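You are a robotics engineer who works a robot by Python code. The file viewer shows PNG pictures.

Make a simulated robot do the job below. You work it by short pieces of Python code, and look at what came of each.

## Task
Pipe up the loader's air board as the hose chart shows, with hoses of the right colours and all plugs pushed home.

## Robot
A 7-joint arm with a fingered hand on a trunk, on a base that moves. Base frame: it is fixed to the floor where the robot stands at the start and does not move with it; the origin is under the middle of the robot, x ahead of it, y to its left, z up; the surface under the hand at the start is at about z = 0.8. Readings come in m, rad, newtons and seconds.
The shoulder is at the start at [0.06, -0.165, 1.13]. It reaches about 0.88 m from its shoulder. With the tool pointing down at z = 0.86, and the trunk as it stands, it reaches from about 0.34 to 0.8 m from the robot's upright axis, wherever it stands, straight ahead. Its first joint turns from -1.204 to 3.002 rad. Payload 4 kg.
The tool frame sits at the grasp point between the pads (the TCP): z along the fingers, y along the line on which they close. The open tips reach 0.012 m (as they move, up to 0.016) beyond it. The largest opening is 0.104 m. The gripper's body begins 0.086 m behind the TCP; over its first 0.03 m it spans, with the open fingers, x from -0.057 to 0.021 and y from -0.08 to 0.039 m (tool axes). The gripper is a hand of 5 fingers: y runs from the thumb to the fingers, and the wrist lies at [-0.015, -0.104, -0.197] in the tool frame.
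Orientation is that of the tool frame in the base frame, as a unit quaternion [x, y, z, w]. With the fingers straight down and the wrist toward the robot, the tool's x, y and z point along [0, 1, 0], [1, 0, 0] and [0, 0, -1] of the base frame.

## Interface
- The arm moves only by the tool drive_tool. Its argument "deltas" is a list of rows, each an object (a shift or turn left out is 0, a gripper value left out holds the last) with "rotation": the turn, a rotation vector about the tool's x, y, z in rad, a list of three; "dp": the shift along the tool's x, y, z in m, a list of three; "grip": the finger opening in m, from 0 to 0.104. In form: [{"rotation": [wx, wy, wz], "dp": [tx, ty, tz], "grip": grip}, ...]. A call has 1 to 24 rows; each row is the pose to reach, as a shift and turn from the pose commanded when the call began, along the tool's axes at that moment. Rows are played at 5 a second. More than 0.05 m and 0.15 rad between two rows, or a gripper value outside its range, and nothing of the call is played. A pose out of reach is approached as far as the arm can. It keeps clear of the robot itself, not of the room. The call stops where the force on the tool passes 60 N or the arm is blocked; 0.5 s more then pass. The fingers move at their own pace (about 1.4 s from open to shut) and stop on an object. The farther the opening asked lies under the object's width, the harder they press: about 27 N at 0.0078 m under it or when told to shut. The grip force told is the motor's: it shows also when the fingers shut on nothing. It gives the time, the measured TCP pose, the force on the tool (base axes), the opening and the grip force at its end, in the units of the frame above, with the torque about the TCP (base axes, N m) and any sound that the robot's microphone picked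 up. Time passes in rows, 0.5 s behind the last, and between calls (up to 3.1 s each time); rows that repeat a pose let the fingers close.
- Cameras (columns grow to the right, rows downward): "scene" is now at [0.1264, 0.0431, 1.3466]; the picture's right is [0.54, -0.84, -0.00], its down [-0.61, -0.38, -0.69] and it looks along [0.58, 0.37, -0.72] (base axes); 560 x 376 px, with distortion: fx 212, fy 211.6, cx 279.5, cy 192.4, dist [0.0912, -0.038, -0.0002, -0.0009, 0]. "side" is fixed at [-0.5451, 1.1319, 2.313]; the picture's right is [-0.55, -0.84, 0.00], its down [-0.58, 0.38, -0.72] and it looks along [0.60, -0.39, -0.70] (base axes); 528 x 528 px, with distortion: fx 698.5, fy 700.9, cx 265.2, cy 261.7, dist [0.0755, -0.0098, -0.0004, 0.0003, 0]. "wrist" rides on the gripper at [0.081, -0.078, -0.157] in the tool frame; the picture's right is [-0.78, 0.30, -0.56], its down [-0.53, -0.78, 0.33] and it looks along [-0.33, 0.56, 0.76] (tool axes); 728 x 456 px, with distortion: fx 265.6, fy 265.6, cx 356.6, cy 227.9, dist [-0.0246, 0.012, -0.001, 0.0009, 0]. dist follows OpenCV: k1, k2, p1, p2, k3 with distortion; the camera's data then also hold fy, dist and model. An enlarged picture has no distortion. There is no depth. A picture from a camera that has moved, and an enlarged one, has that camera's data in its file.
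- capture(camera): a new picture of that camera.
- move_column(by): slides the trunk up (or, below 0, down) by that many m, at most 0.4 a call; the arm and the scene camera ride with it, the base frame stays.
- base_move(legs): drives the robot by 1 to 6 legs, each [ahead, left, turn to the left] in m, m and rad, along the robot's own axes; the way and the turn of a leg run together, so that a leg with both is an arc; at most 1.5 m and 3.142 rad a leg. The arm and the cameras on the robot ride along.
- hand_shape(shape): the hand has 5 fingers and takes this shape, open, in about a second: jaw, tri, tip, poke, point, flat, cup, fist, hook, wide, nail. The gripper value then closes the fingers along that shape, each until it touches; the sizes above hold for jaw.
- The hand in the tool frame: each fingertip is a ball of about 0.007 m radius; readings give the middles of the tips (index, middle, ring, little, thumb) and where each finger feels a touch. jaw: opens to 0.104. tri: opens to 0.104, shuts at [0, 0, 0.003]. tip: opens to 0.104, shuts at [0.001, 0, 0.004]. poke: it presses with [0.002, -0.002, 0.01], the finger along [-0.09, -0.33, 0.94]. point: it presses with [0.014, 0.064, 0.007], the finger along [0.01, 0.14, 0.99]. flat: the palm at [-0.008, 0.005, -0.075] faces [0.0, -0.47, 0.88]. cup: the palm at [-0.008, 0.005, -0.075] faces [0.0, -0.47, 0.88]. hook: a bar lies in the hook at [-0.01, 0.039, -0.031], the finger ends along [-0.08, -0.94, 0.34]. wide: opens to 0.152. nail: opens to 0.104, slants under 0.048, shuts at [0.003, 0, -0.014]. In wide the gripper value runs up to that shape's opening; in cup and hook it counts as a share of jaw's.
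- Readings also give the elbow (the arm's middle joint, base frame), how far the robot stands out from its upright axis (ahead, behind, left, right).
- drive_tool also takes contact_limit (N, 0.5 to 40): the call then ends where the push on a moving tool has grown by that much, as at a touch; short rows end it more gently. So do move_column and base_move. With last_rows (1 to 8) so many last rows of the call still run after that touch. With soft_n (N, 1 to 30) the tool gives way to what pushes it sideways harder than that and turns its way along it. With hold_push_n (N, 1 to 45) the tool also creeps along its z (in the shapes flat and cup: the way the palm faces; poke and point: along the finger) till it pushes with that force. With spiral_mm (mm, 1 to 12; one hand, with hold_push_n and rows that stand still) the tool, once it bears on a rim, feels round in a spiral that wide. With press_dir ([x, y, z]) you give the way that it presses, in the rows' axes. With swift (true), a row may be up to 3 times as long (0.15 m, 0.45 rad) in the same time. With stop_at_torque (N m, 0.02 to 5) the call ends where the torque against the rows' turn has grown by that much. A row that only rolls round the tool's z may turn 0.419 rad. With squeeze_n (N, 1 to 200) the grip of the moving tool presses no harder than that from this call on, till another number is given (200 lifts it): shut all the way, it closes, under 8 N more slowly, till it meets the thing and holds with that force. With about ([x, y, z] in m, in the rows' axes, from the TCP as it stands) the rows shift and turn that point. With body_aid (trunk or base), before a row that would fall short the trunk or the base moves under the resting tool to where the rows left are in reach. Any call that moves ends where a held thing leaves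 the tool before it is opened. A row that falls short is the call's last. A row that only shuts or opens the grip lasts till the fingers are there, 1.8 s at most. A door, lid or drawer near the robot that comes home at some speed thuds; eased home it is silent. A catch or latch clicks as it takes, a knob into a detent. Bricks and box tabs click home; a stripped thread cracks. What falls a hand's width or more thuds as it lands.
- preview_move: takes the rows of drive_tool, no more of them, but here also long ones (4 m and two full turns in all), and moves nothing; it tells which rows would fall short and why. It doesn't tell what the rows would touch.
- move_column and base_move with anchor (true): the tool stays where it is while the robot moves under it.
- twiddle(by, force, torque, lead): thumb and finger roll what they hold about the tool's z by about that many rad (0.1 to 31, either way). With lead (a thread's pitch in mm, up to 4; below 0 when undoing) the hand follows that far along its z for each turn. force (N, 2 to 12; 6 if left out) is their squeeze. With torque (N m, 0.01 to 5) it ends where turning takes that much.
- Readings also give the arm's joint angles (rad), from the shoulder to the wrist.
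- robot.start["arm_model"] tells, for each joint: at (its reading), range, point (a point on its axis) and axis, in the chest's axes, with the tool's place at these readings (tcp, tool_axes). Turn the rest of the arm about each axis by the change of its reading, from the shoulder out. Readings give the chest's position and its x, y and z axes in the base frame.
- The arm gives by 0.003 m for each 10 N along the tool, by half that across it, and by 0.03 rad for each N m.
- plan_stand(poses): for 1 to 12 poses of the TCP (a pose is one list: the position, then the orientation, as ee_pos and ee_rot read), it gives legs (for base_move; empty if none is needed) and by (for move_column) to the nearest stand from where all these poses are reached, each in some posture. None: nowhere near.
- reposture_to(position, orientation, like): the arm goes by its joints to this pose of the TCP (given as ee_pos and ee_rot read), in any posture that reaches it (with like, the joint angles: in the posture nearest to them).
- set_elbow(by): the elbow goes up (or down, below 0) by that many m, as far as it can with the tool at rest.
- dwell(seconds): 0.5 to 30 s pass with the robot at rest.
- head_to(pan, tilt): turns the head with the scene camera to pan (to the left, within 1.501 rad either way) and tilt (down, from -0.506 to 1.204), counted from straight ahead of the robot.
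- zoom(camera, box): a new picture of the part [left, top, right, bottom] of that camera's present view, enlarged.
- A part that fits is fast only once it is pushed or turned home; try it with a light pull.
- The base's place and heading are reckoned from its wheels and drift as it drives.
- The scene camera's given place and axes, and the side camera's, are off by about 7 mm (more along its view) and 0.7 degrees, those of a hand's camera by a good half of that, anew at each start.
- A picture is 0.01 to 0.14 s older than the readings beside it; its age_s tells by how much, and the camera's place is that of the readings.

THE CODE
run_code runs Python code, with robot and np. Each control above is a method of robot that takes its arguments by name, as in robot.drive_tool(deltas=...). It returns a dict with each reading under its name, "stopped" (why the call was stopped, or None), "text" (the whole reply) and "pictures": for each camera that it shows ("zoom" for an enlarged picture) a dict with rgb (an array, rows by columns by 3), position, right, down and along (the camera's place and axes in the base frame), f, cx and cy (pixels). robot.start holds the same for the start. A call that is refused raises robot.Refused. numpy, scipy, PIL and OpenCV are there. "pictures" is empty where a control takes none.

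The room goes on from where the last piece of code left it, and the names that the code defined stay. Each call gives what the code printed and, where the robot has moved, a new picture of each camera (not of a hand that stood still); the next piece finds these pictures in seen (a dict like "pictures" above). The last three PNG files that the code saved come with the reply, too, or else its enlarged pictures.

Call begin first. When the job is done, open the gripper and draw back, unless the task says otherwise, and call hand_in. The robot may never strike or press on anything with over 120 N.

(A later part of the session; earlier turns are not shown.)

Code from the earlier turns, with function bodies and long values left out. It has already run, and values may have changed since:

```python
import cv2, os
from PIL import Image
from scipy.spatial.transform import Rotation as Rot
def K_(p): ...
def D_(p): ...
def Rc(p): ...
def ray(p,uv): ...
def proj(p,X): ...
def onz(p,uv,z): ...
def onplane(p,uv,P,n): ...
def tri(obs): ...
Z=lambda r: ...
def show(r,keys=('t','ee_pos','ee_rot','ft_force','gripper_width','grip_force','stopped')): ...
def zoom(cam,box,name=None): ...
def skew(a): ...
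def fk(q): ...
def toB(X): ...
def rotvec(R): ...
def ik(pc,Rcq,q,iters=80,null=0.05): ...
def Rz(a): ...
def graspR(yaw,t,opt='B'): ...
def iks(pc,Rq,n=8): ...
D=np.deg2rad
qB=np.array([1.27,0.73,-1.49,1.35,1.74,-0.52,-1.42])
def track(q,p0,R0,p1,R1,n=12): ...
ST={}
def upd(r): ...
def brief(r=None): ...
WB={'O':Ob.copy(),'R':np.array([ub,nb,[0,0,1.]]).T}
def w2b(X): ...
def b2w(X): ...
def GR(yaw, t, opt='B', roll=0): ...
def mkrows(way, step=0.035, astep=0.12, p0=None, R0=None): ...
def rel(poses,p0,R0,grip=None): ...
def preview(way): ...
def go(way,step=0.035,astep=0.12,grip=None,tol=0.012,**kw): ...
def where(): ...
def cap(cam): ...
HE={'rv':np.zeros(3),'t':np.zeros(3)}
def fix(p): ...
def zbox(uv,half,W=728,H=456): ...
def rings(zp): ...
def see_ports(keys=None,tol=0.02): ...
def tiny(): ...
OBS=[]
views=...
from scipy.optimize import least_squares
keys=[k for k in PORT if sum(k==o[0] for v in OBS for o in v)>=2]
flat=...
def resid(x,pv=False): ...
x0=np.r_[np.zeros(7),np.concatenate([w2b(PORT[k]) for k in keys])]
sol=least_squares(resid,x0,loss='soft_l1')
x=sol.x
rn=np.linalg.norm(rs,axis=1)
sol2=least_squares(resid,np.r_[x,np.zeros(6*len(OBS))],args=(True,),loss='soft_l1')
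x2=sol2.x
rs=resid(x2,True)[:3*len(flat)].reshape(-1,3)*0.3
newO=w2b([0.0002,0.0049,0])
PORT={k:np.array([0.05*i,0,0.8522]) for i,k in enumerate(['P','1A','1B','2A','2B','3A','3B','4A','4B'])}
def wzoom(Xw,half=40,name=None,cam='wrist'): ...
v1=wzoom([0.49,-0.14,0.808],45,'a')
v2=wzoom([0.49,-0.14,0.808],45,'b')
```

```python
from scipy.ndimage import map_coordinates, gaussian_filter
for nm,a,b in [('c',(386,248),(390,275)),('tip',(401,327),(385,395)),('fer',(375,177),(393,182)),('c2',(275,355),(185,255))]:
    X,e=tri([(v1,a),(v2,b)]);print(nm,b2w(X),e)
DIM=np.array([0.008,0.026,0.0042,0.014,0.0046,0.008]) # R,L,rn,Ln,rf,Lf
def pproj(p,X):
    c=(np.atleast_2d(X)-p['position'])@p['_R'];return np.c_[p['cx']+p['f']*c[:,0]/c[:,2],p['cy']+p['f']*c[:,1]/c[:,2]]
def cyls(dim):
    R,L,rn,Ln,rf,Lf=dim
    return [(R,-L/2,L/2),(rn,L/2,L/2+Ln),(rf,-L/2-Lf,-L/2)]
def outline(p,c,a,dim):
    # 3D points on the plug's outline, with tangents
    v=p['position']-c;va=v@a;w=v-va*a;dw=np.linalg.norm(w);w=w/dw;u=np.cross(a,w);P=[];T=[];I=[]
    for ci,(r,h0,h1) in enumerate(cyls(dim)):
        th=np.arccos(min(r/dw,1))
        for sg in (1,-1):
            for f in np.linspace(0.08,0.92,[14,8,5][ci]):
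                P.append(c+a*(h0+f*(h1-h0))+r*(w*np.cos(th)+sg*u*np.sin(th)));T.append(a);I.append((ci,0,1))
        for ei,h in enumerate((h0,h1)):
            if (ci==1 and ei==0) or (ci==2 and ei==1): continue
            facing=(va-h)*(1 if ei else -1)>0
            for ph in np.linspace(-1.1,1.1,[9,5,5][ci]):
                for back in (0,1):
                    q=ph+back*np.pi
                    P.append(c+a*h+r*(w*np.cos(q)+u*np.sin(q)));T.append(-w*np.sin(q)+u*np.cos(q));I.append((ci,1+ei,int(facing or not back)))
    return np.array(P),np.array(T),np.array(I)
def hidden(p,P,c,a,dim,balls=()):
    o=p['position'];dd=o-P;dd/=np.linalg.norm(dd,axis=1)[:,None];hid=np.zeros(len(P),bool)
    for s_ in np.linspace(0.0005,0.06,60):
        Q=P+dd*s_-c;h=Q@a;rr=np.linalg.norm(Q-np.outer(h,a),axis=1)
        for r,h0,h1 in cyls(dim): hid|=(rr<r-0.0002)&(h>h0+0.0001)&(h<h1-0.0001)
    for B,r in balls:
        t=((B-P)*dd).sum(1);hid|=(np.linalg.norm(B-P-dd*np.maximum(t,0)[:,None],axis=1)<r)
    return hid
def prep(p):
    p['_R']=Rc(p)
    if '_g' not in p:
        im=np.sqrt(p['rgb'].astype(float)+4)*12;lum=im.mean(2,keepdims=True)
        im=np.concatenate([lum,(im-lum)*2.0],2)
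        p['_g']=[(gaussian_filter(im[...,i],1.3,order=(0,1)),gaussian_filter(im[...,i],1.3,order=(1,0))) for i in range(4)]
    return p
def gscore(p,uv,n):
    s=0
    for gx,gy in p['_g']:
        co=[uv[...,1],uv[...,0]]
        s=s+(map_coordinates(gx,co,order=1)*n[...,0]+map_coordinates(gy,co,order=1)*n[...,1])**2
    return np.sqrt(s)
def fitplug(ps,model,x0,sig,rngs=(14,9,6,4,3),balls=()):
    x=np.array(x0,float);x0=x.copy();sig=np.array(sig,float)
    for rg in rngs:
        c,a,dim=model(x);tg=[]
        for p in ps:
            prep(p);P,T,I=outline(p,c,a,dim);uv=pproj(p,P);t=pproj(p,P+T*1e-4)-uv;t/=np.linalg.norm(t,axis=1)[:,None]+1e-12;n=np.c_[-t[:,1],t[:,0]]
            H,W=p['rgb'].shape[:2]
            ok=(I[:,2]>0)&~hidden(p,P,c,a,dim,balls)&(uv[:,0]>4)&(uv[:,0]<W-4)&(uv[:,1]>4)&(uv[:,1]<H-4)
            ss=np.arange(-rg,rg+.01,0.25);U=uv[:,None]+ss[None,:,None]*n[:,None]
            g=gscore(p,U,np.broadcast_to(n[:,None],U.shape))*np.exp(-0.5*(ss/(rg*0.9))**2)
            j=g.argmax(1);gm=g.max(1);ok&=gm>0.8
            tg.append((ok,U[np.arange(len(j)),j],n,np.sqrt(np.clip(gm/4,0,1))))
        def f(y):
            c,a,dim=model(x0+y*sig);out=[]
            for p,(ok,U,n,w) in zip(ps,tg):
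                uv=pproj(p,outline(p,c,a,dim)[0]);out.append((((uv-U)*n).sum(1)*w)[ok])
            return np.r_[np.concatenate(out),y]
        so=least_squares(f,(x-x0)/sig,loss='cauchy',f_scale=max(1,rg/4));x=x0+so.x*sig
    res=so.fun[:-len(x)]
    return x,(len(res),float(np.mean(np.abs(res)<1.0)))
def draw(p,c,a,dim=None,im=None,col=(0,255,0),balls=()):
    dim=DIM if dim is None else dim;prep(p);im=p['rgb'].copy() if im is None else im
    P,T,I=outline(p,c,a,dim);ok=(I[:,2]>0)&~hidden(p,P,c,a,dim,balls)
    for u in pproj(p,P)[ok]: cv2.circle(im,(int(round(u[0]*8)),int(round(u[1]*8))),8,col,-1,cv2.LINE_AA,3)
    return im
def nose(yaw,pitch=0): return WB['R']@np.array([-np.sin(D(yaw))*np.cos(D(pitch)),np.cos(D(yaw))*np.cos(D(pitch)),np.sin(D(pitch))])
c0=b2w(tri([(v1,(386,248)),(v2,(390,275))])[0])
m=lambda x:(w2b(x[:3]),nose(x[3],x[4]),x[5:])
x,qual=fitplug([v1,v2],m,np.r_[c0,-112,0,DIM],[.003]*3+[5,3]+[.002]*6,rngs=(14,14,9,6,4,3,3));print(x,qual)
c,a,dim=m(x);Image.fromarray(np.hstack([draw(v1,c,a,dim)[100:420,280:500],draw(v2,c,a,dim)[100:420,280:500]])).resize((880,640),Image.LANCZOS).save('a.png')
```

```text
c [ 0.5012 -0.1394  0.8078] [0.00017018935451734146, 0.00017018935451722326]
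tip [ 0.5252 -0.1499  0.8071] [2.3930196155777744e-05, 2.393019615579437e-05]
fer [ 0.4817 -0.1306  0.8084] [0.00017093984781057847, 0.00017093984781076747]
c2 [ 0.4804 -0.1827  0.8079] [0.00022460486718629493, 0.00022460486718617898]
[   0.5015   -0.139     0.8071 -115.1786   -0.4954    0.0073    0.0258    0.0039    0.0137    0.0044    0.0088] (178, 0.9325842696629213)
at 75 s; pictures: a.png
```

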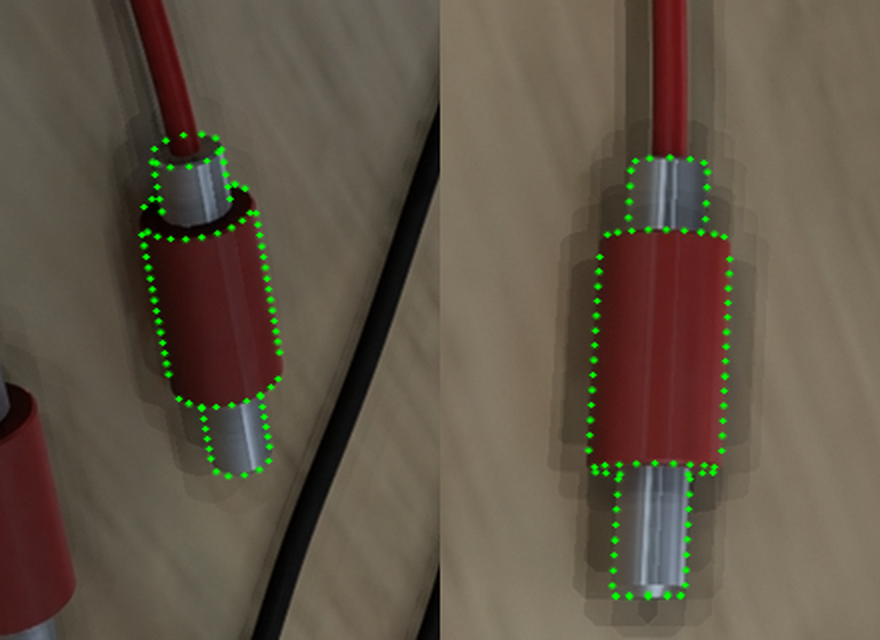

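```python
DIM=np.array([0.0074,0.026,0.004,0.014,0.0045,0.009]);ZP=0.8073
go([(w2b([0.6,-0.3,1.08]),GR(-40,30))]);where()
SE={'rv':np.zeros(3),'t':np.zeros(3)}
def fixs(p):
    R=Rc(p);q=dict(p);q['position']=np.array(p['position'])+R@SE['t'];R2=R@Rot.from_rotvec(SE['rv']).as_matrix()
    q['right'],q['down'],q['along']=R2.T;return q
def scene_ports(keys=None,tol=0.022):
    p=cap('scene');pf=fixs(p);obs=[]
    for k in (keys or PORT):
        X=w2b(PORT[k]);uv=proj(pf,X)[0]
        if not(15<uv[0]<545 and 15<uv[1]<360): continue
        zp=zoom('scene',zbox(uv,31,560,376));zf=fixs(zp);best=None
        for cen,a,b in rings(zp):
            o,d=ray(zf,cen);e=np.linalg.norm(np.cross(X-o,d))
            if e<tol and (best is None or e<best[0]):best=(e,cen)
        if best: obs.append((k,{a:b for a,b in zp.items() if a!='rgb'},best[1],best[0]))
    return obs
SO=[]
for pan,tilt in [(0.4,0.6),(-0.5,0.5),(-0.1,0.8)]:
    upd(robot.head_to(pan=pan,tilt=tilt));upd(robot.dwell(seconds=0.5));o=scene_ports();SO+=o;print([(k,int(e*1000)) for k,_,_,e in o])
def f(x):
    SE['rv']=x[:3];SE['t']=x[3:];out=[]
    for k,zp,cen,e in SO:
        o,d=ray(fixs(zp),cen);out.append(np.cross(w2b(PORT[k])-o,d)/0.001)
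    return np.r_[np.concatenate(out),x[:3]/0.012,x[3:]/0.008]
so=least_squares(f,np.zeros(6),loss='soft_l1');print(so.x,np.sqrt((f(so.x)[:-6]**2).mean()*3))
def topmap(s0=-0.36,s1=0.74,d0=-0.47,d1=0.03,res=0.001,z=0.803,name='map',nx=4,ny=3,save=True):
    p=fixs(cap('scene'))
    ss=np.arange(s0,s1,res);dd=np.arange(d1,d0,-res);Sg,Dg=np.meshgrid(ss,dd)
    Xb=(np.stack([Sg,Dg,np.full_like(Sg,z)],-1).reshape(-1,3)@WB['R'].T+WB['O']).reshape(len(dd),len(ss),3)
    out=np.zeros(Xb.shape,np.uint8)
    for ii in np.array_split(np.arange(len(dd)),ny):
        for jj in np.array_split(np.arange(len(ss)),nx):
            X=Xb[ii[0]:ii[-1]+1,jj[0]:jj[-1]+1];uv=proj(p,np.array([X[0,0],X[0,-1],X[-1,0],X[-1,-1]]))
            b=[max(0,uv[:,0].min()-4),max(0,uv[:,1].min()-4),min(560,uv[:,0].max()+4),min(376,uv[:,1].max()+4)]
            if b[2]-b[0]<10 or b[3]-b[1]<10: continue
            zp=fixs(zoom('scene',b));zp['_R']=Rc(zp);u=pproj(zp,X.reshape(-1,3)).reshape(X.shape[:2]+(2,)).astype(np.float32)
            out[ii[0]:ii[-1]+1,jj[0]:jj[-1]+1]=cv2.remap(zp['rgb'],u[...,0],u[...,1],cv2.INTER_LINEAR)
    out=(255*(out/255.)**0.75).astype(np.uint8)
    for s_ in np.arange(np.ceil(s0*10),s1*10)/10:
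        u=int((s_-s0)/res);cv2.line(out,(u,0),(u,8),(255,255,255),1);cv2.line(out,(u,len(dd)-8),(u,len(dd)),(255,255,255),1);cv2.putText(out,'%.1f'%s_,(u+2,len(dd)-4),0,0.4,(255,255,255),1)
    for d_ in np.arange(np.ceil(d0*10),d1*10)/10:
        v=int((d1-d_)/res);cv2.line(out,(0,v),(8,v),(255,255,255),1);cv2.putText(out,'%.1f'%d_,(10,v+4),0,0.4,(255,255,255),1)
    if save: Image.fromarray(out).save(name+'.png')
    return out
topmap();
```

```text
W [ 0.6002 -0.3035  1.0808] F_w [ 0.7 -0.5 -1.2] w 0.0149 gf 0.1 q [ 1.04  1.73 -1.16  1.73  1.96 -0.69 -1.24] elbowW [ 0.6  -0.75  1.3 ] 
[('2A', 12), ('2B', 12), ('3A', 12), ('3B', 12), ('4A', 12), ('DS', 12), ('RO', 12), ('RC', 12), ('BC', 12), ('BT', 12), ('PO', 13), ('PC', 13)]
[('P', 6), ('1A', 6), ('1B', 7), ('2A', 7), ('2B', 8), ('3B', 8), ('REG', 5), ('DO', 6), ('DS', 6), ('RO', 7), ('RC', 8), ('BC', 9), ('BT', 10), ('PO', 10)]
[('DO', 9), ('DS', 10), ('RO', 11), ('RC', 11), ('BC', 12), ('BT', 13), ('PO', 13)]
[-0.0074 -0.0024  0.0062  0.0017  0.0048  0.0045] 0.4239739619448738
at 83 s; pictures: scene, wrist, side, map.png
```

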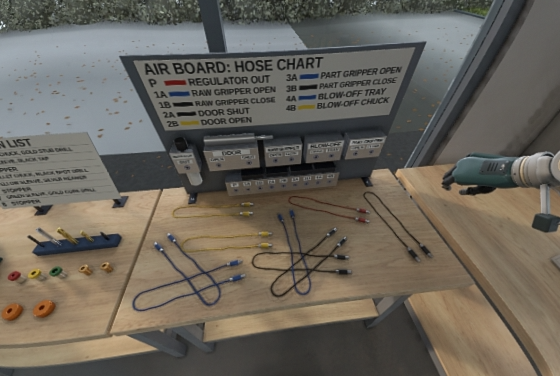

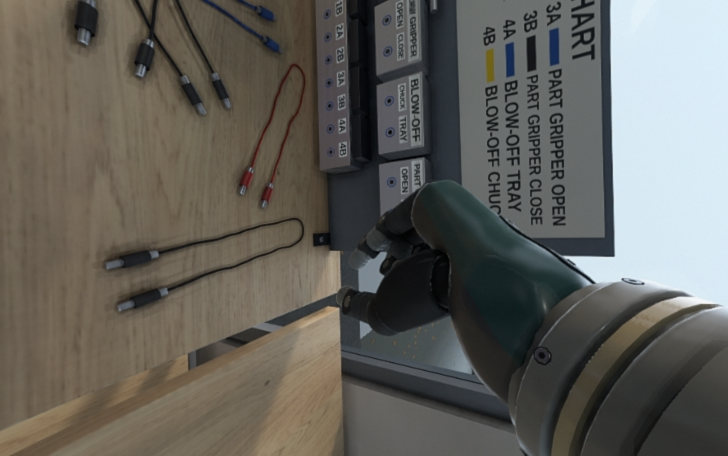

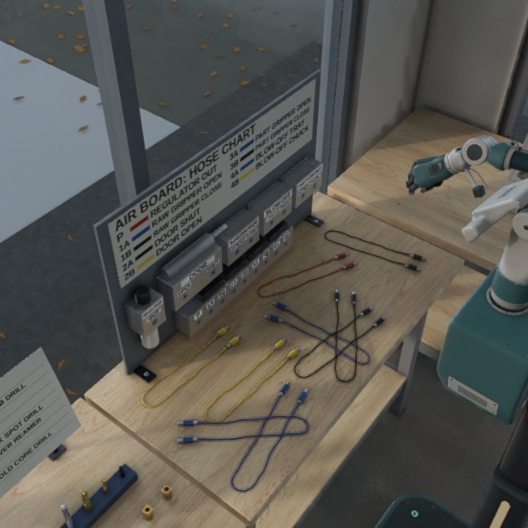

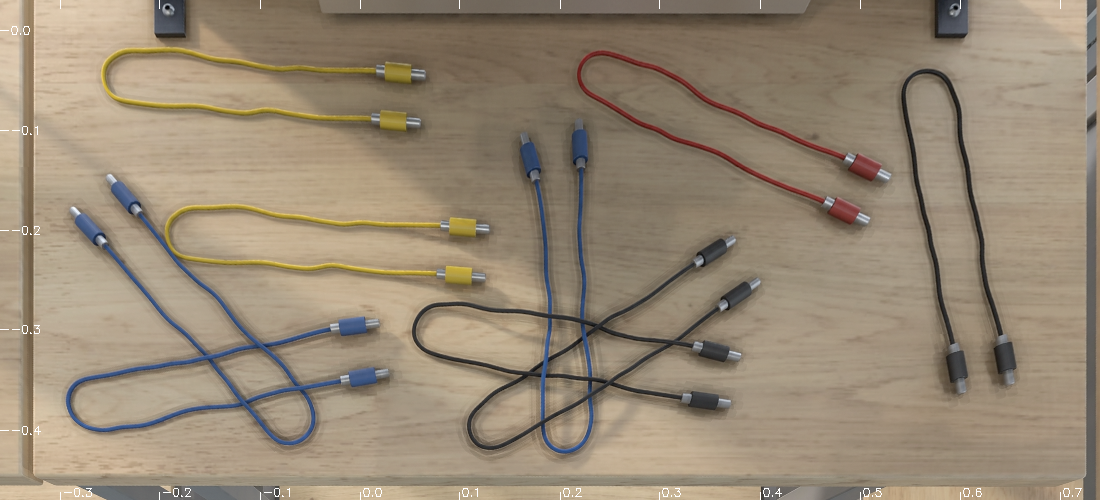

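```python
go([(w2b([0.3,-0.25,0.95]),GR(-20,30))]);where()
wzoom([0.22,-0.33,0.803],70,'a')
wzoom([-0.11,-0.34,0.803],31,'b',cam='scene');
```

```text
W [ 0.2989 -0.2492  0.9484] F_w [-0.3  0.2  1. ] w 0.0149 gf 0.0 q [ 0.9   1.18 -1.24  1.97  1.05 -0.6  -0.54] elbowW [ 0.56 -0.61  1.19]
at 87 s; pictures: scene, wrist, side, a.png, b.png
```

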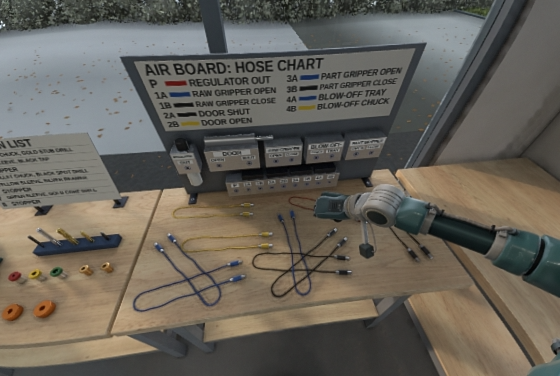

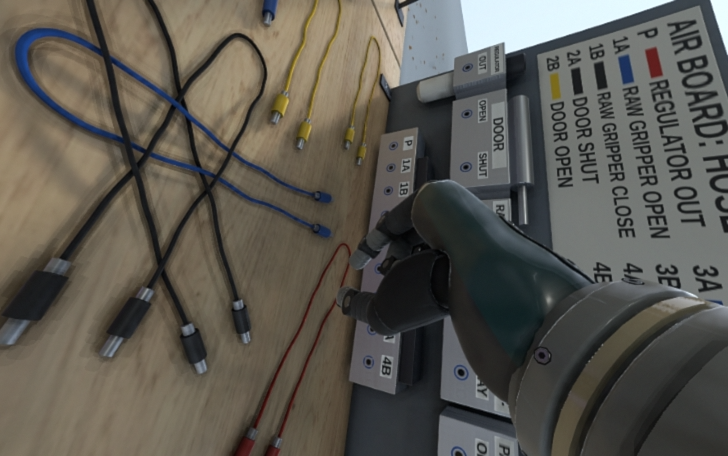

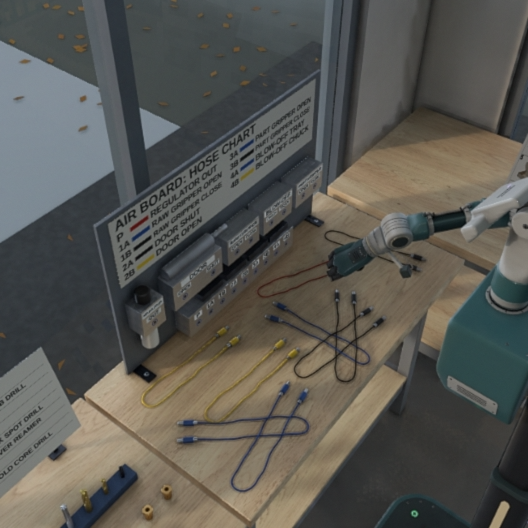

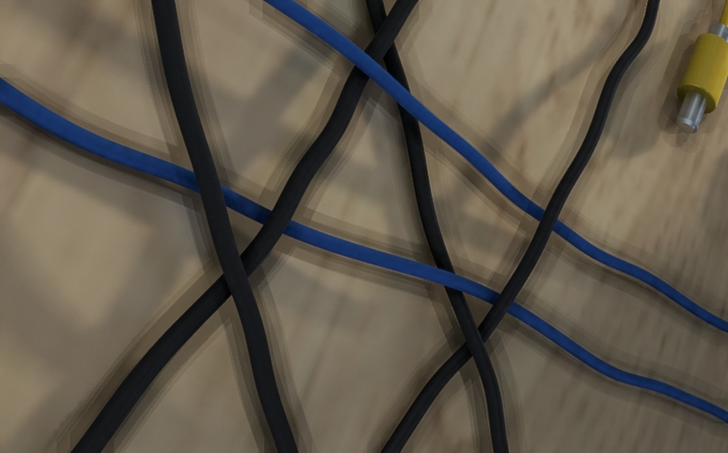

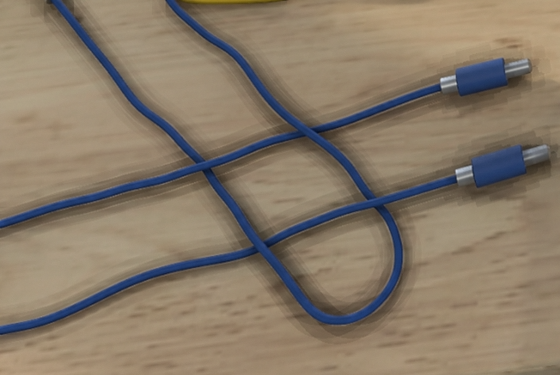

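```python
def reach(stand,Xw,Rb,q=None):
    s_,d_,hd,cz=stand
    Cw=Rz(D(hd+90));pc=Cw.T@(np.array(Xw)-[s_,d_,cz]);Rq=Cw.T@WB['R'].T@Rb
    q=qB if q is None else q
    p0,R0,_,_=fk(q);q,e,pts=track(q,p0,R0,pc,Rq,6)
    return q,e,Cw@pts[3]+[s_,d_,cz]
def chk(stand,L):
    print('stand',stand)
    for nm,X,yaw,t in L:
        q,e,el=reach(stand,X,GR(yaw,t));print('  %-5s err %3.0f'%(nm,e*1000),q.round(2),'elbow',el.round(2))
L=[('y2',(0.033,-0.09,ZP),-92,42),('y1',(0.037,-0.042,ZP),-68,42),('2B',(0.2,-0.012,0.852),0,42),('4B',(0.4,-0.012,0.852),0,42),('DO',(-0.04,-0.012,0.99),0,42),('REG',(-0.15,-0.012,0.99),0,42),('y3',(0.1,-0.2,ZP),-92,42),('bA',(0,-0.3,ZP),-82,42),('bB',(-0.24,-0.16,ZP),35,42)]
for st in [(-0.15,-0.72,0,1.25),(-0.1,-0.72,-15,1.25),(-0.2,-0.72,-15,1.25)]: chk(st,L)
tiny()
```

```text
stand (-0.15, -0.72, 0, 1.25)
  y2    err   0 [ 0.79  0.36 -1.15  1.23 -0.08 -1.44  0.69] elbow [ 0.12 -0.43  1.03]
  y1    err   0 [ 0.79  0.47 -1.14  1.24 -0.02 -1.02  0.42] elbow [ 0.15 -0.44  1.04]
  2B    err   0 [ 0.95  0.61 -0.67  0.46  1.89 -1.09 -2.5 ] elbow [ 0.2  -0.42  1.1 ]
  4B    err 120 [ 0.9   0.81 -0.53  0.48  1.88 -1.32 -2.58] elbow [ 0.25 -0.46  1.11]
  DO    err   0 [ 1.15  0.71 -1.2   1.34  1.6  -0.7  -1.42] elbow [ 0.22 -0.41  1.15]
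  REG   err   0 [ 1.23  0.52 -1.33  1.33  1.36 -0.63 -1.1 ] elbow [ 0.17 -0.37  1.15]
  y3    err   0 [ 0.57  0.68 -1.11  1.71 -0.11 -1.56  0.76] elbow [ 0.21 -0.51  1.02]
  bA    err   0 [ 0.34  0.58 -1.14  1.99 -0.38 -1.72  0.68] elbow [ 0.18 -0.56  0.98]
  bB    err   0 [ 0.8   0.4  -1.19  1.28  1.7  -0.75 -2.06] elbow [ 0.13 -0.43  1.03]
stand (-0.1, -0.72, -15, 1.25)
  y2    err   0 [ 0.87 -0.09 -1.27  0.89 -0.14 -1.35  0.67] elbow [ 0.09 -0.44  1.04]
  y1    err   0 [ 0.88  0.03 -1.26  0.94 -0.07 -0.96  0.37] elbow [ 0.13 -0.45  1.04]
  2B    err   4 [ 1.13  0.18 -0.8   0.19  1.84 -1.05 -2.57] elbow [ 0.2  -0.42  1.12]
  4B    err 112 [ 1.04  0.5  -0.8   0.46  1.91 -1.21 -2.55] elbow [ 0.29 -0.48  1.11]
  DO    err   0 [ 1.23  0.24 -1.27  1.1   1.55 -0.72 -1.45] elbow [ 0.21 -0.42  1.14]
  REG   err   0 [ 1.27  0.03 -1.37  1.02  1.41 -0.65 -1.22] elbow [ 0.15 -0.39  1.15]
  y3    err   0 [ 0.64  0.28 -1.2   1.52 -0.24 -1.55  0.62] elbow [ 0.2  -0.53  0.99]
  bA    err   0 [ 0.39  0.23 -1.25  1.8  -0.5  -1.67  0.51] elbow [ 0.16 -0.59  0.94]
  bB    err   0 [ 0.87 -0.04 -1.3   0.96  1.69 -0.81 -2.15] elbow [ 0.11 -0.44  1.04]
stand (-0.2, -0.72, -15, 1.25)
  y2    err   0 [ 0.86  0.13 -1.22  1.03 -0.11 -1.27  0.6 ] elbow [ 0.06 -0.46  1.03]
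  y1    err   0 [ 0.87  0.22 -1.19  1.01  0.   -0.85  0.27] elbow [ 0.09 -0.47  1.04]
  2B    err  59 [ 1.03  0.39 -0.81  0.46  1.86 -1.11 -2.49] elbow [ 0.16 -0.46  1.1 ]
  4B    err 174 [ 1.06  0.59 -0.78  0.46  1.92 -1.31 -2.58] elbow [ 0.21 -0.5   1.12]
  DO    err   0 [ 1.19  0.37 -1.14  1.05  1.68 -0.84 -1.7 ] elbow [ 0.15 -0.44  1.14]
  REG   err   0 [ 1.23  0.22 -1.28  1.1   1.54 -0.71 -1.42] elbow [ 0.11 -0.41  1.15]
  y3    err   0 [ 0.66  0.49 -1.16  1.56 -0.14 -1.4   0.6 ] elbow [ 0.16 -0.56  1.01]
  bA    err   0 [ 0.42  0.5  -1.21  1.92 -0.36 -1.55  0.55] elbow [ 0.15 -0.62  0.97]
  bB    err   0 [ 0.84  0.17 -1.21  1.09  1.73 -0.92 -2.24] elbow [ 0.07 -0.47  1.03]
at 87 s; pictures: t.png
```

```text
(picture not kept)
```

```python
PIN=np.array([0.0004,0,0.0036])
def pose(Xw,yaw,t=42,opt='B',roll=0):
    R=GR(yaw,t,opt,roll);return (w2b(Xw)-R@PIN,R)
def pinw(): return b2w(ST['p']+ST['R']@PIN)
def standW():
    x,y,h=ST['r']['robot x, y, heading'];P=b2w([x,y,0]);hw=np.arctan2(WB['R'][1,1],WB['R'][0,1]);return P[0],P[1],np.rad2deg(h-hw),ST['r']['chest position'][2]
def stand(s_,d_=-0.72,hd=0,**kw):
    x,y,h=ST['r']['robot x, y, heading'];T=w2b([s_,d_,0]);hw=np.arctan2(WB['R'][1,1],WB['R'][0,1])
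    dl=Rz(-h)@np.array([T[0]-x,T[1]-y,0]);dh=hw+D(hd)-h
    legs=[[dl[0],dl[1],0]]+([[0,0,dh]] if abs(dh)>0.03 else [])
    r=upd(robot.base_move(legs=legs,**kw));print('stand',np.round(standW(),3),r['stopped'] or '')
def chest(z,**kw):
    by=z-ST['r']['chest position'][2]
    if abs(by)>0.01: upd(robot.move_column(by=by,**kw))
def applyWB(obs,fx,sig=(0.01,0.01,0.002,0.02),verbose=True):
    rays=[(k,)+ray(fx(zp),cen) for k,zp,cen,*_ in obs];O0=WB['O'].copy();R0=WB['R'].copy();cen=np.array([0.2,0,0])
    def tf(x):
        R=R0@Rz(x[3]);return O0+R0@(cen+x[:3])-R@cen,R
    def f(x):
        O,R=tf(x);return np.r_[np.concatenate([np.cross(O+R@PORT[k]-o,d)/0.0005 for k,o,d in rays]),x/np.array(sig)]
    so=least_squares(f,np.zeros(4),loss='soft_l1',x_scale=0.001);WB['O'],WB['R']=tf(so.x)
    if verbose: print('reloc n=%d'%len(rays),(so.x*1000).round(1),'rms %.2f'%(np.sqrt((so.fun[:-4]**2).mean()*3)*0.5),'z0 %.1f'%(WB['O'][2]*1000))
def reloc_scene(keys=None):
    o=scene_ports(keys)
    if len(o)>=3: applyWB(o,fixs,sig=(0.01,0.01,0.0002,0.02))
    else: print('reloc: too few',len(o))
def reloc_wrist(keys=None,sig=(0.003,0.003,0.001,0.005)):
    o=see_ports(keys,tol=0.012)
    if len(o)>=2: applyWB(o,fix,sig=sig)
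    else: print('reloc: too few',len(o))
def fine(p,R,n=2,tol=0.0004,**kw):
    for i in range(n):
        if np.linalg.norm(ST['p']-p)<tol and np.linalg.norm(rotvec(ST['R'].T@R))<0.006: break
        upd(robot.drive_tool(deltas=rel([(p,R)],ST['p'],ST['R']),**kw))
def tipballs():
    ft=np.array(ST['r']['fingertips']);out=[]
    for i,dr in ((0,np.array([0.15,0.35,-0.92])),(4,np.array([0.1,-0.3,-0.95]))):
        for l,r_ in ((0,0.0085),(0.008,0.009),(0.016,0.010),(0.026,0.011)): out.append((ST['p']+ST['R']@(ft[i]+dr*l),r_))
    return out
def findplug(s_,d_,yaw,half=38,name='a',z=ZP,sp=0.003):
    zp=wzoom([s_,d_,z],half);m=lambda x:(w2b([x[0],x[1],x[3]]),nose(x[2],x[4]),DIM);best=None;B=tipballs()
    for ds,dd in [(0,0),(sp,0),(-sp,0),(0,sp),(0,-sp)]:
        x,q=fitplug([zp],m,[s_+ds,d_+dd,yaw,z,0],[0.004,0.004,8,0.0002,1],rngs=(24,14,9,5,3),balls=B)
        if best is None or q[0]*q[1]>best[1][0]*best[1][1]: best=(x,q)
    x,q=best;c,a,_=m(x);im=draw(zp,c,a,balls=B);im=(255*(im/255.)**0.7).astype(np.uint8)
    if name: Image.fromarray(im).resize((546,340),Image.LANCZOS).save(name+'.png')
    print('plug',x.round(4),q);return x[:3]
go([pose([0.3,-0.25,1.0],-30)]);chest(1.23)
stand(-0.09,-0.71)
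upd(robot.head_to(pan=-0.15,tilt=0.75));upd(robot.dwell(seconds=0.5));reloc_scene()
reloc_wrist()
go([pose([0.03,-0.13,0.92],-92),pose([0.033,-0.09,0.85],-92)],grip=0.036);where()
pl=findplug(0.033,-0.09,-93)
```

```text
stand [-0.087 -0.705 -1.097  1.233] 
reloc n=6 [ 0.8  0.   0.1 -0.6] rms 0.43 z0 0.1
reloc n=11 [-1.1  1.4 -0.5  0.3] rms 0.13 z0 -0.4
W [ 0.0312 -0.091   0.8526] F_w [ 0.4 -0.1 -0.1] w 0.0338 gf 0.1 q [ 0.86  0.27 -1.18  1.37 -0.06 -1.68  0.66] elbowW [ 0.15 -0.39  1.02] 
plug [  0.0346  -0.0953 -95.4435   0.8072  -0.0206] (82, 0.7804878048780488)
at 96 s; pictures: scene, wrist, side, a.png
```

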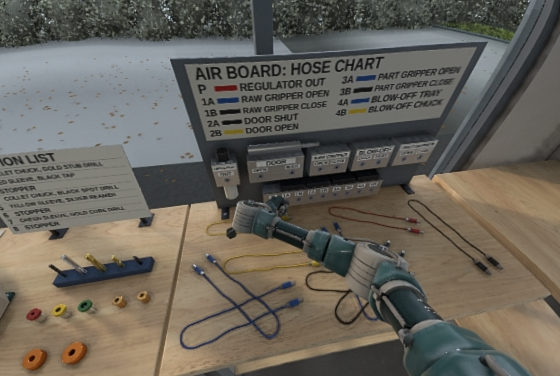

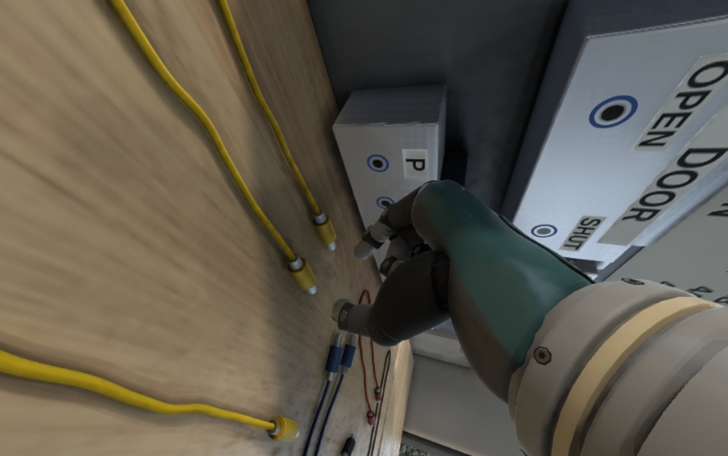

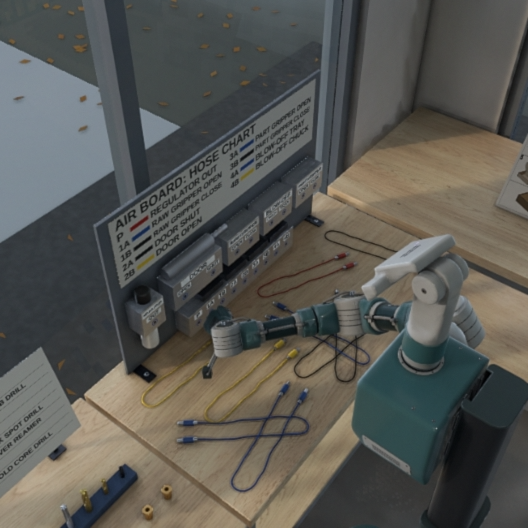

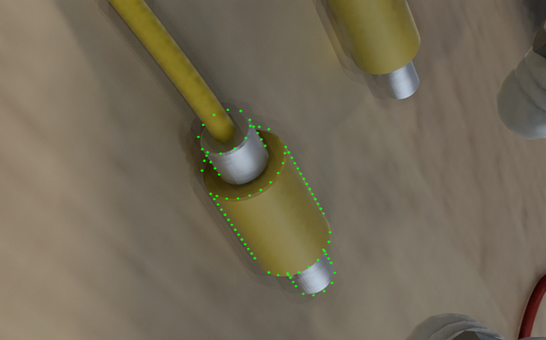

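```python
def prep(p):
    p['_R']=Rc(p)
    if '_g' not in p:
        im=np.log(cv2.GaussianBlur(p['rgb'].astype(float),(0,0),0.7)+10)*60;lum=im.mean(2,keepdims=True)
        im=np.concatenate([lum*0.8,(im-lum)*3.0],2)
        p['_g']=[(gaussian_filter(im[...,i],1.2,order=(0,1)),gaussian_filter(im[...,i],1.2,order=(1,0))) for i in range(4)]
    return p
def findplug(s_,d_,yaw,half=38,name='a',z=ZP,sp=0.003,sz=0.0007,extra=()):
    zp=wzoom([s_,d_,z],half);m=lambda x:(w2b([x[0],x[1],x[3]]),nose(x[2],x[4]),DIM);best=None;B=tipballs()
    for ds,dd in [(0,0),(sp,0),(-sp,0),(0,sp),(0,-sp)]:
        x,q=fitplug([zp]+list(extra),m,[s_+ds,d_+dd,yaw,z,0],[0.004,0.004,8,sz,1],rngs=(24,14,9,5,3),balls=B)
        if best is None or q[0]*q[1]>best[1][0]*best[1][1]: best=(x,q)
    x,q=best;c,a,_=m(x);im=draw(zp,c,a,balls=B);im=(255*(im/255.)**0.7).astype(np.uint8)
    if name:
        u=pproj(zp,c)[0];l=int(np.clip(u[0]-170,0,im.shape[1]-340));t=int(np.clip(u[1]-170,0,im.shape[0]-340))
        Image.fromarray(im[t:t+340,l:l+340]).resize((510,510),Image.LANCZOS).save(name+'.png')
    ST['zp']=zp
    print('plug',x.round(4),q);return x[:3]
pl=findplug(0.033,-0.093,-93);zpa=ST['zp']
go([pose([0.07,-0.11,0.89],-75,30)])
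pl=findplug(0.033,-0.093,-93,name='b')
pl=findplug(0.033,-0.093,-93,name=None,extra=[zpa],sz=0.003)
```

```text
plug [  0.0365  -0.0948 -94.7068   0.8064  -0.8721] (83, 0.8554216867469879)
plug [  0.0359  -0.0925 -96.4397   0.8041   1.3445] (89, 0.8426966292134831)
plug [  0.0355  -0.0931 -95.2863   0.8047   0.1499] (165, 0.6727272727272727)
at 97 s; pictures: scene, wrist, side, a.png, b.png
```

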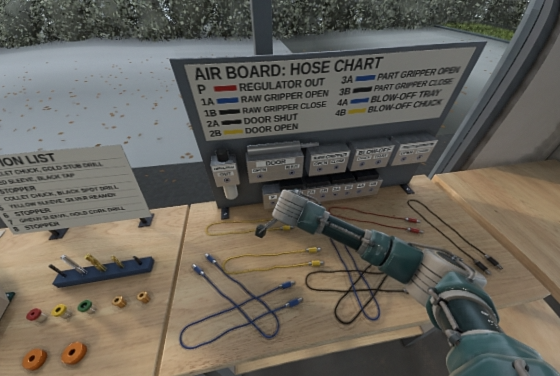

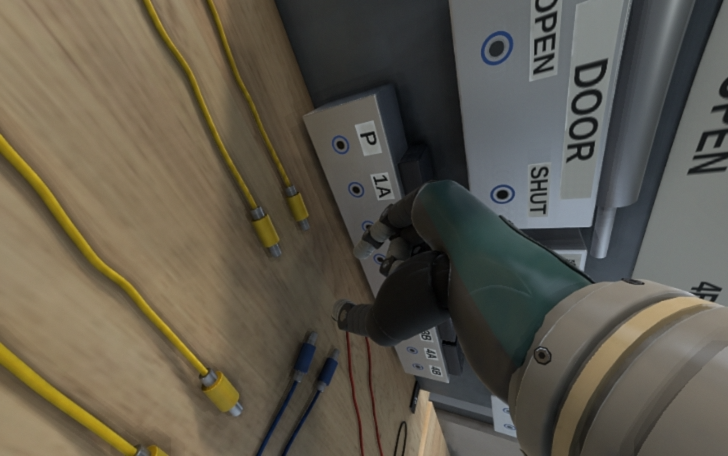

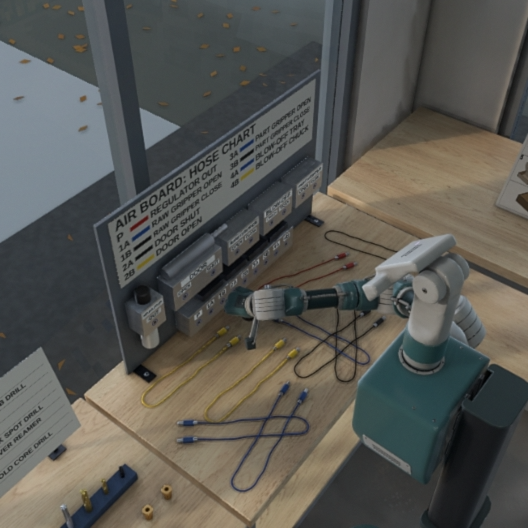

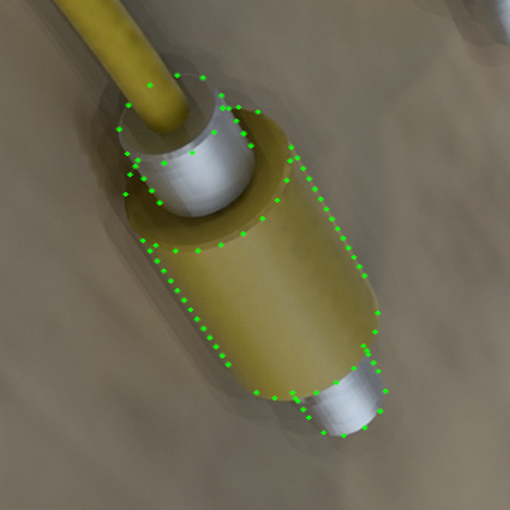

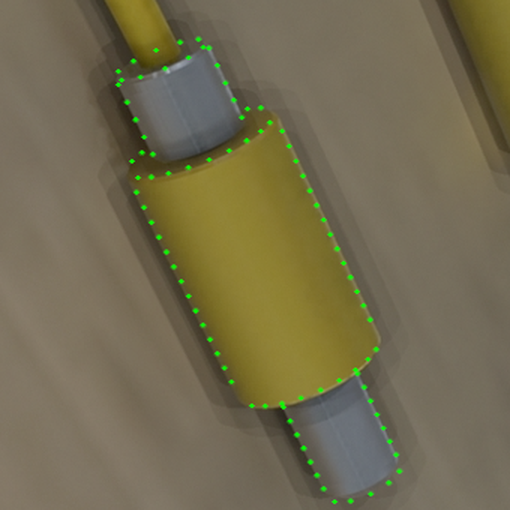

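```python
zpb=ST['zp']
m=lambda x:(w2b(x[:3]),nose(x[3],x[4]),x[5:])
x,qual=fitplug([zpa,zpb],m,np.r_[0.0355,-0.0931,0.8057,-95.3,0,DIM],[.003]*3+[5,3]+[.002]*6,rngs=(9,6,4,3,3));print(x,qual)
for v in (v1,v2): v.pop('_g',None)
x,qual=fitplug([v1,v2],m,np.r_[0.5015,-0.139,0.8071,-115,0,DIM],[.003]*3+[5,3]+[.002]*6,rngs=(14,9,6,4,3,3));print(x,qual)
go([pose([0.034,-0.094,0.835],-95)]);fine(*pose([0.034,-0.094,0.835],-95))
pl=findplug(0.0355,-0.094,-95)
print(ST['r']['fingertips'],pinw())
```

```text
[  0.0347  -0.0946   0.8068 -98.5182   4.3153   0.0072   0.0261   0.004    0.0121   0.0044   0.0084] (171, 0.6549707602339181)
[   0.5019   -0.1401    0.8076 -114.5606    0.7822    0.0072    0.0259    0.0032    0.0138    0.0044    0.0088] (178, 0.8258426966292135)
plug [  0.0375  -0.0955 -94.9336   0.8076  -0.7387] (80, 0.8625)
[[0.0006, 0.0249, 0.0044], [-0.0088, -0.0039, -0.0469], [-0.0247, -0.0072, -0.0545], [-0.0362, -0.0078, -0.0624], [-0.0005, -0.0258, 0.0028]] [ 0.0346 -0.094   0.8348]
at 100 s; pictures: scene, wrist, side, a.png
```

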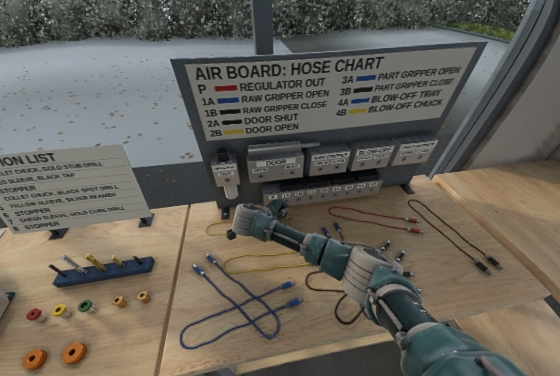

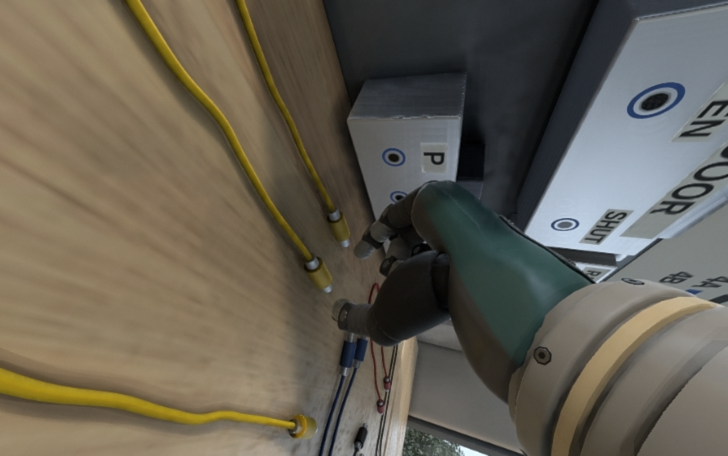

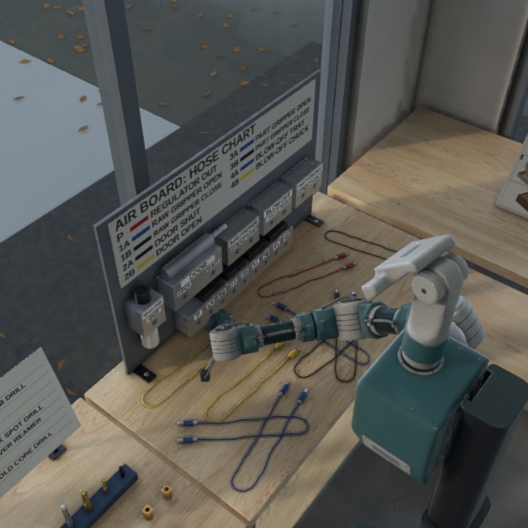

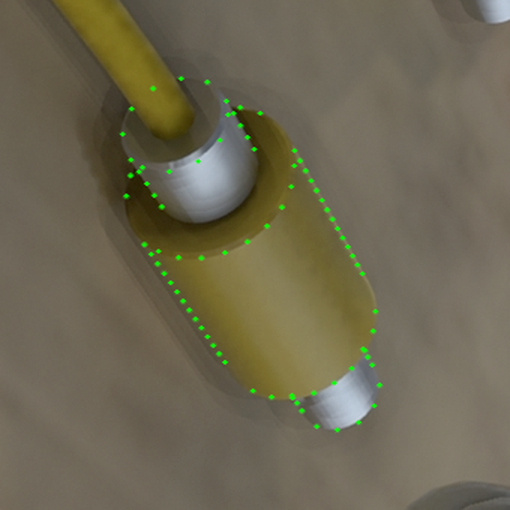

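```python
DIM=np.array([0.0072,0.026,0.004,0.0138,0.0044,0.0088])
P0=np.array([0.0355,-0.095]);yaw=-95
go([pose([*P0,0.815],yaw)],grip=0.03);fine(*pose([*P0,0.815],yaw));print(pinw())
go([pose([*P0,0.803],yaw)],step=0.001,contact_limit=2.5);print(pinw());where();print(ST['r']['text'])
wzoom(pinw(),60,'a');
```

```text
[ 0.0377 -0.0953  0.8152]
[ 0.0352 -0.0965  0.8089]
W [ 0.0331 -0.0963  0.8118] F_w [-0.1 -0.2 -1. ] w 0.0298 gf 0.0 q [ 0.82  0.23 -1.18  1.26 -0.1  -1.63  0.73] elbowW [ 0.14 -0.4   1.01] stopped in row 9: the force on the tool changed by as much as was asked; the commanded pose now lies on the row's line, as far along as the tool got
t: 103.9
ee_pos: [0.5311, 0.5359, 0.8114]
ee_rot: [0.571, 0.739, -0.221, 0.281]
ft_force: [-0.2, 0.0, -1.0]
torque: [0.03, -0.02, 0.0]
gripper_width: 0.0298
grip_force: 0.0
shape: tip
fingertips: [[-0.0001, 0.0215, 0.004], [-0.0084, -0.0039, -0.0472], [-0.0252, -0.0073, -0.0546], [-0.037, -0.0083, -0.0608], [0.0001, -0.0228, 0.0031]]
joint angles: [0.815, 0.23, -1.182, 1.264, -0.099, -1.632, 0.728]
elbow: [0.2783, 0.3322, 1.0088]
joints allow a turn about the tool's z of: [1.047, -1.92]
trunk travel left (down, up): [-0.727, 0.183]
robot x, y, heading: [-0.0841, 0.4475, 0.319]
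stands out: [0.662, 0.24, 0.24, 0.304]
chest position: [-0.0812, 0.4491, 1.2326]
chest axes: [[0.9504, 0.311, -0.0028], [-0.311, 0.9504, 0.0014], [0.0031, -0.0005, 1.0]]
head pan, tilt: [-0.15, 0.75]
stopped in row 9: the force on the tool changed by as much as was asked; the commanded pose now lies on the row's line, as far along as the tool got
at 104 s; pictures: scene, wrist, side, a.png
```

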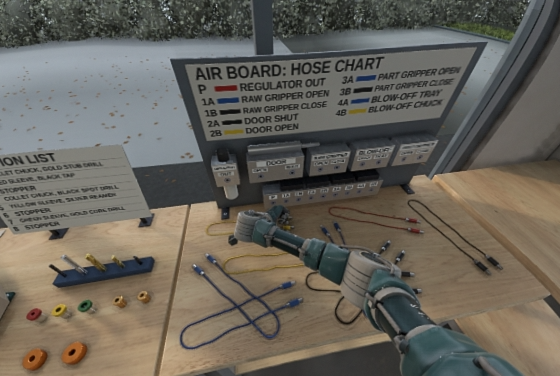

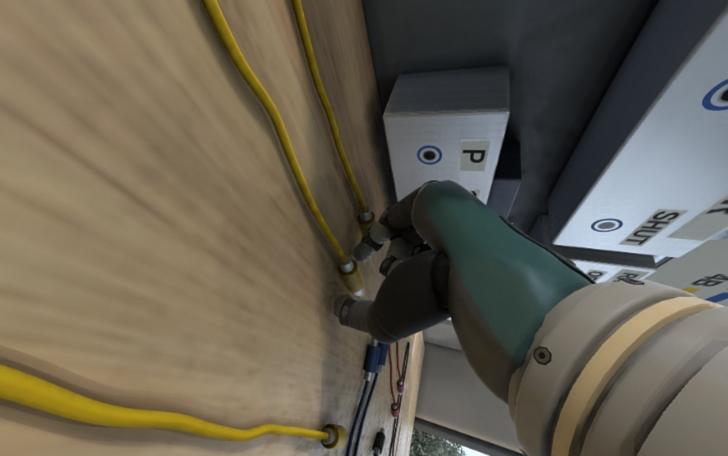

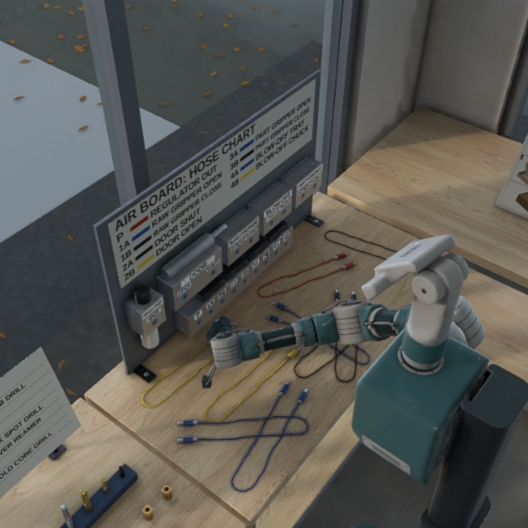

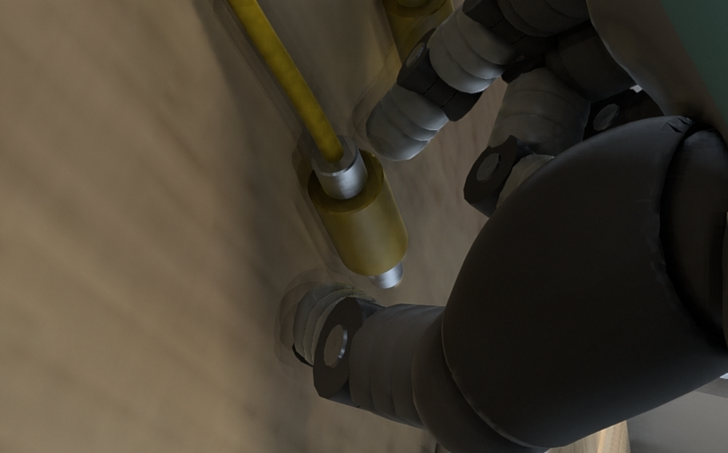

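```python
def inhand(name='a',x0=None,half=38,verbose=True,sig=(0.004,0.002,0.002,8,5)):
    # plug pose in the tool frame: x=(along, y, up, pitch, yaw) about the pinch, for tilt TI
    pt,Rt=ST['p'],ST['R'];t=D(ST.get('tilt',42));sg=-1 if ST.get('opt','B')=='B' else 1
    n=np.array([sg*np.cos(t),0,np.sin(t)]);up=np.array([sg*np.sin(t),0,-np.cos(t)]);lf=np.cross(up,n)
    def mt(x):
        a=n*np.cos(D(x[3]))*np.cos(D(x[4]))+lf*np.cos(D(x[3]))*np.sin(D(x[4]))+up*np.sin(D(x[3]))
        return PIN+n*x[0]+lf*x[1]+up*x[2],a
    m=lambda x:(pt+Rt@mt(x)[0],Rt@mt(x)[1],DIM)
    zp=wzoom(pinw(),half);B=tipballs();best=None
    x0=np.zeros(5) if x0 is None else np.array(x0,float)
    for dx in [(0,0,0,0,0),(0.003,0,0,0,0),(-0.003,0,0,0,0),(0,0,-0.002,0,0),(0,0,0,8,0),(0,0,0,-8,0),(0,0,0,0,8),(0,0,0,0,-8)]:
        x,q=fitplug([zp],m,x0+dx,sig,rngs=(20,12,8,5,3),balls=B)
        if best is None or q[0]*q[1]>best[1][0]*best[1][1]: best=(x,q)
    x,q=best;c,a,_=m(x);im=draw(zp,c,a,balls=B);im=(255*(im/255.)**0.6).astype(np.uint8)
    if name:
        u=pproj(zp,c)[0];l=int(np.clip(u[0]-170,0,im.shape[1]-340));t_=int(np.clip(u[1]-170,0,im.shape[0]-340))
        Image.fromarray(im[t_:t_+340,l:l+340]).resize((510,510),Image.LANCZOS).save(name+'.png')
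    ST['ih']=x;ST['pc'],ST['pa']=mt(x);ST['zp']=zp
    if verbose: print('inhand mm',(x[:3]*1000).round(1),'pitch,yaw',x[3:].round(1),q)
    return x
r=upd(robot.drive_tool(deltas=[{'grip':0.0}],squeeze_n=8));where();print(r['fingertips'])
inhand('a')
r=upd(robot.drive_tool(deltas=[{'grip':0.0}]*3,squeeze_n=25));where();print(r['fingertips'])
inhand('b')
go([(ST['p']+[0,0,0.03],None)],step=0.008);where();print(ST['r']['text'])
inhand('c')
```

```text
W [ 0.0352 -0.0958  0.8128] F_w [0.1 0.4 1.3] w 0.0101 gf 0.4 q [ 0.82  0.23 -1.18  1.26 -0.1  -1.63  0.73] elbowW [ 0.14 -0.4   1.01] 
[[-0.0001, 0.0146, 0.0048], [-0.0084, -0.0039, -0.0472], [-0.0252, -0.0073, -0.0546], [-0.037, -0.0083, -0.0608], [-0.0001, -0.0135, 0.0031]]
inhand mm [-4.6 -0.1 -0.8] pitch,yaw [ 0.3 -1.1] (58, 0.8448275862068966)
W [ 0.0354 -0.0959  0.8126] F_w [-0.1  1.   2.8] w 0.0078 gf 24.7 q [ 0.82  0.23 -1.18  1.26 -0.1  -1.63  0.73] elbowW [ 0.14 -0.4   1.01] 
[[0.0006, 0.0111, 0.0043], [-0.0087, -0.0032, -0.0543], [-0.0245, -0.0071, -0.0632], [-0.0363, -0.0085, -0.0677], [0.0002, -0.0111, 0.0024]]
inhand mm [-5.5 -0.4 -0.8] pitch,yaw [ 0.4 -0.7] (53, 0.9056603773584906)
W [ 0.0345 -0.0964  0.8407] F_w [-1.3 -0.3  0.8] w 0.009 gf 11.2 q [ 0.84  0.25 -1.16  1.34 -0.08 -1.7   0.69] elbowW [ 0.15 -0.4   1.01] 
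t: 107.1
ee_pos: [0.5315, 0.5346, 0.8403]
ee_rot: [0.571, 0.739, -0.221, 0.282]
ft_force: [-0.7, 1.1, 0.8]
torque: [0.01, 0.02, -0.02]
gripper_width: 0.009
grip_force: 11.2
shape: tip
fingertips: [[0.0018, 0.0107, 0.0042], [-0.0082, -0.0016, -0.0589], [-0.0249, -0.004, -0.0661], [-0.0366, -0.0048, -0.0708], [-0.0013, -0.0114, 0.0024]]
touch: [[0.002, 0.0077, 0.0048], -, -, -, [-0.0005, -0.007, 0.0018]]
joint angles: [0.838, 0.251, -1.157, 1.34, -0.084, -1.695, 0.686]
elbow: [0.2848, 0.3274, 1.0135]
joints allow a turn about the tool's z of: [1.222, -1.92]
trunk travel left (down, up): [-0.727, 0.183]
robot x, y, heading: [-0.0841, 0.4475, 0.319]
stands out: [0.66, 0.24, 0.24, 0.311]
chest position: [-0.0812, 0.449, 1.2326]
chest axes: [[0.9504, 0.3109, -0.0028], [-0.3109, 0.9504, 0.0015], [0.0032, -0.0005, 1.0]]
head pan, tilt: [-0.15, 0.75]
inhand mm [-5.3 -1.   0.2] pitch,yaw [0.2 3.7] (55, 0.9090909090909091)
at 107 s; pictures: scene, wrist, side, a.png, b.png, c.png
```

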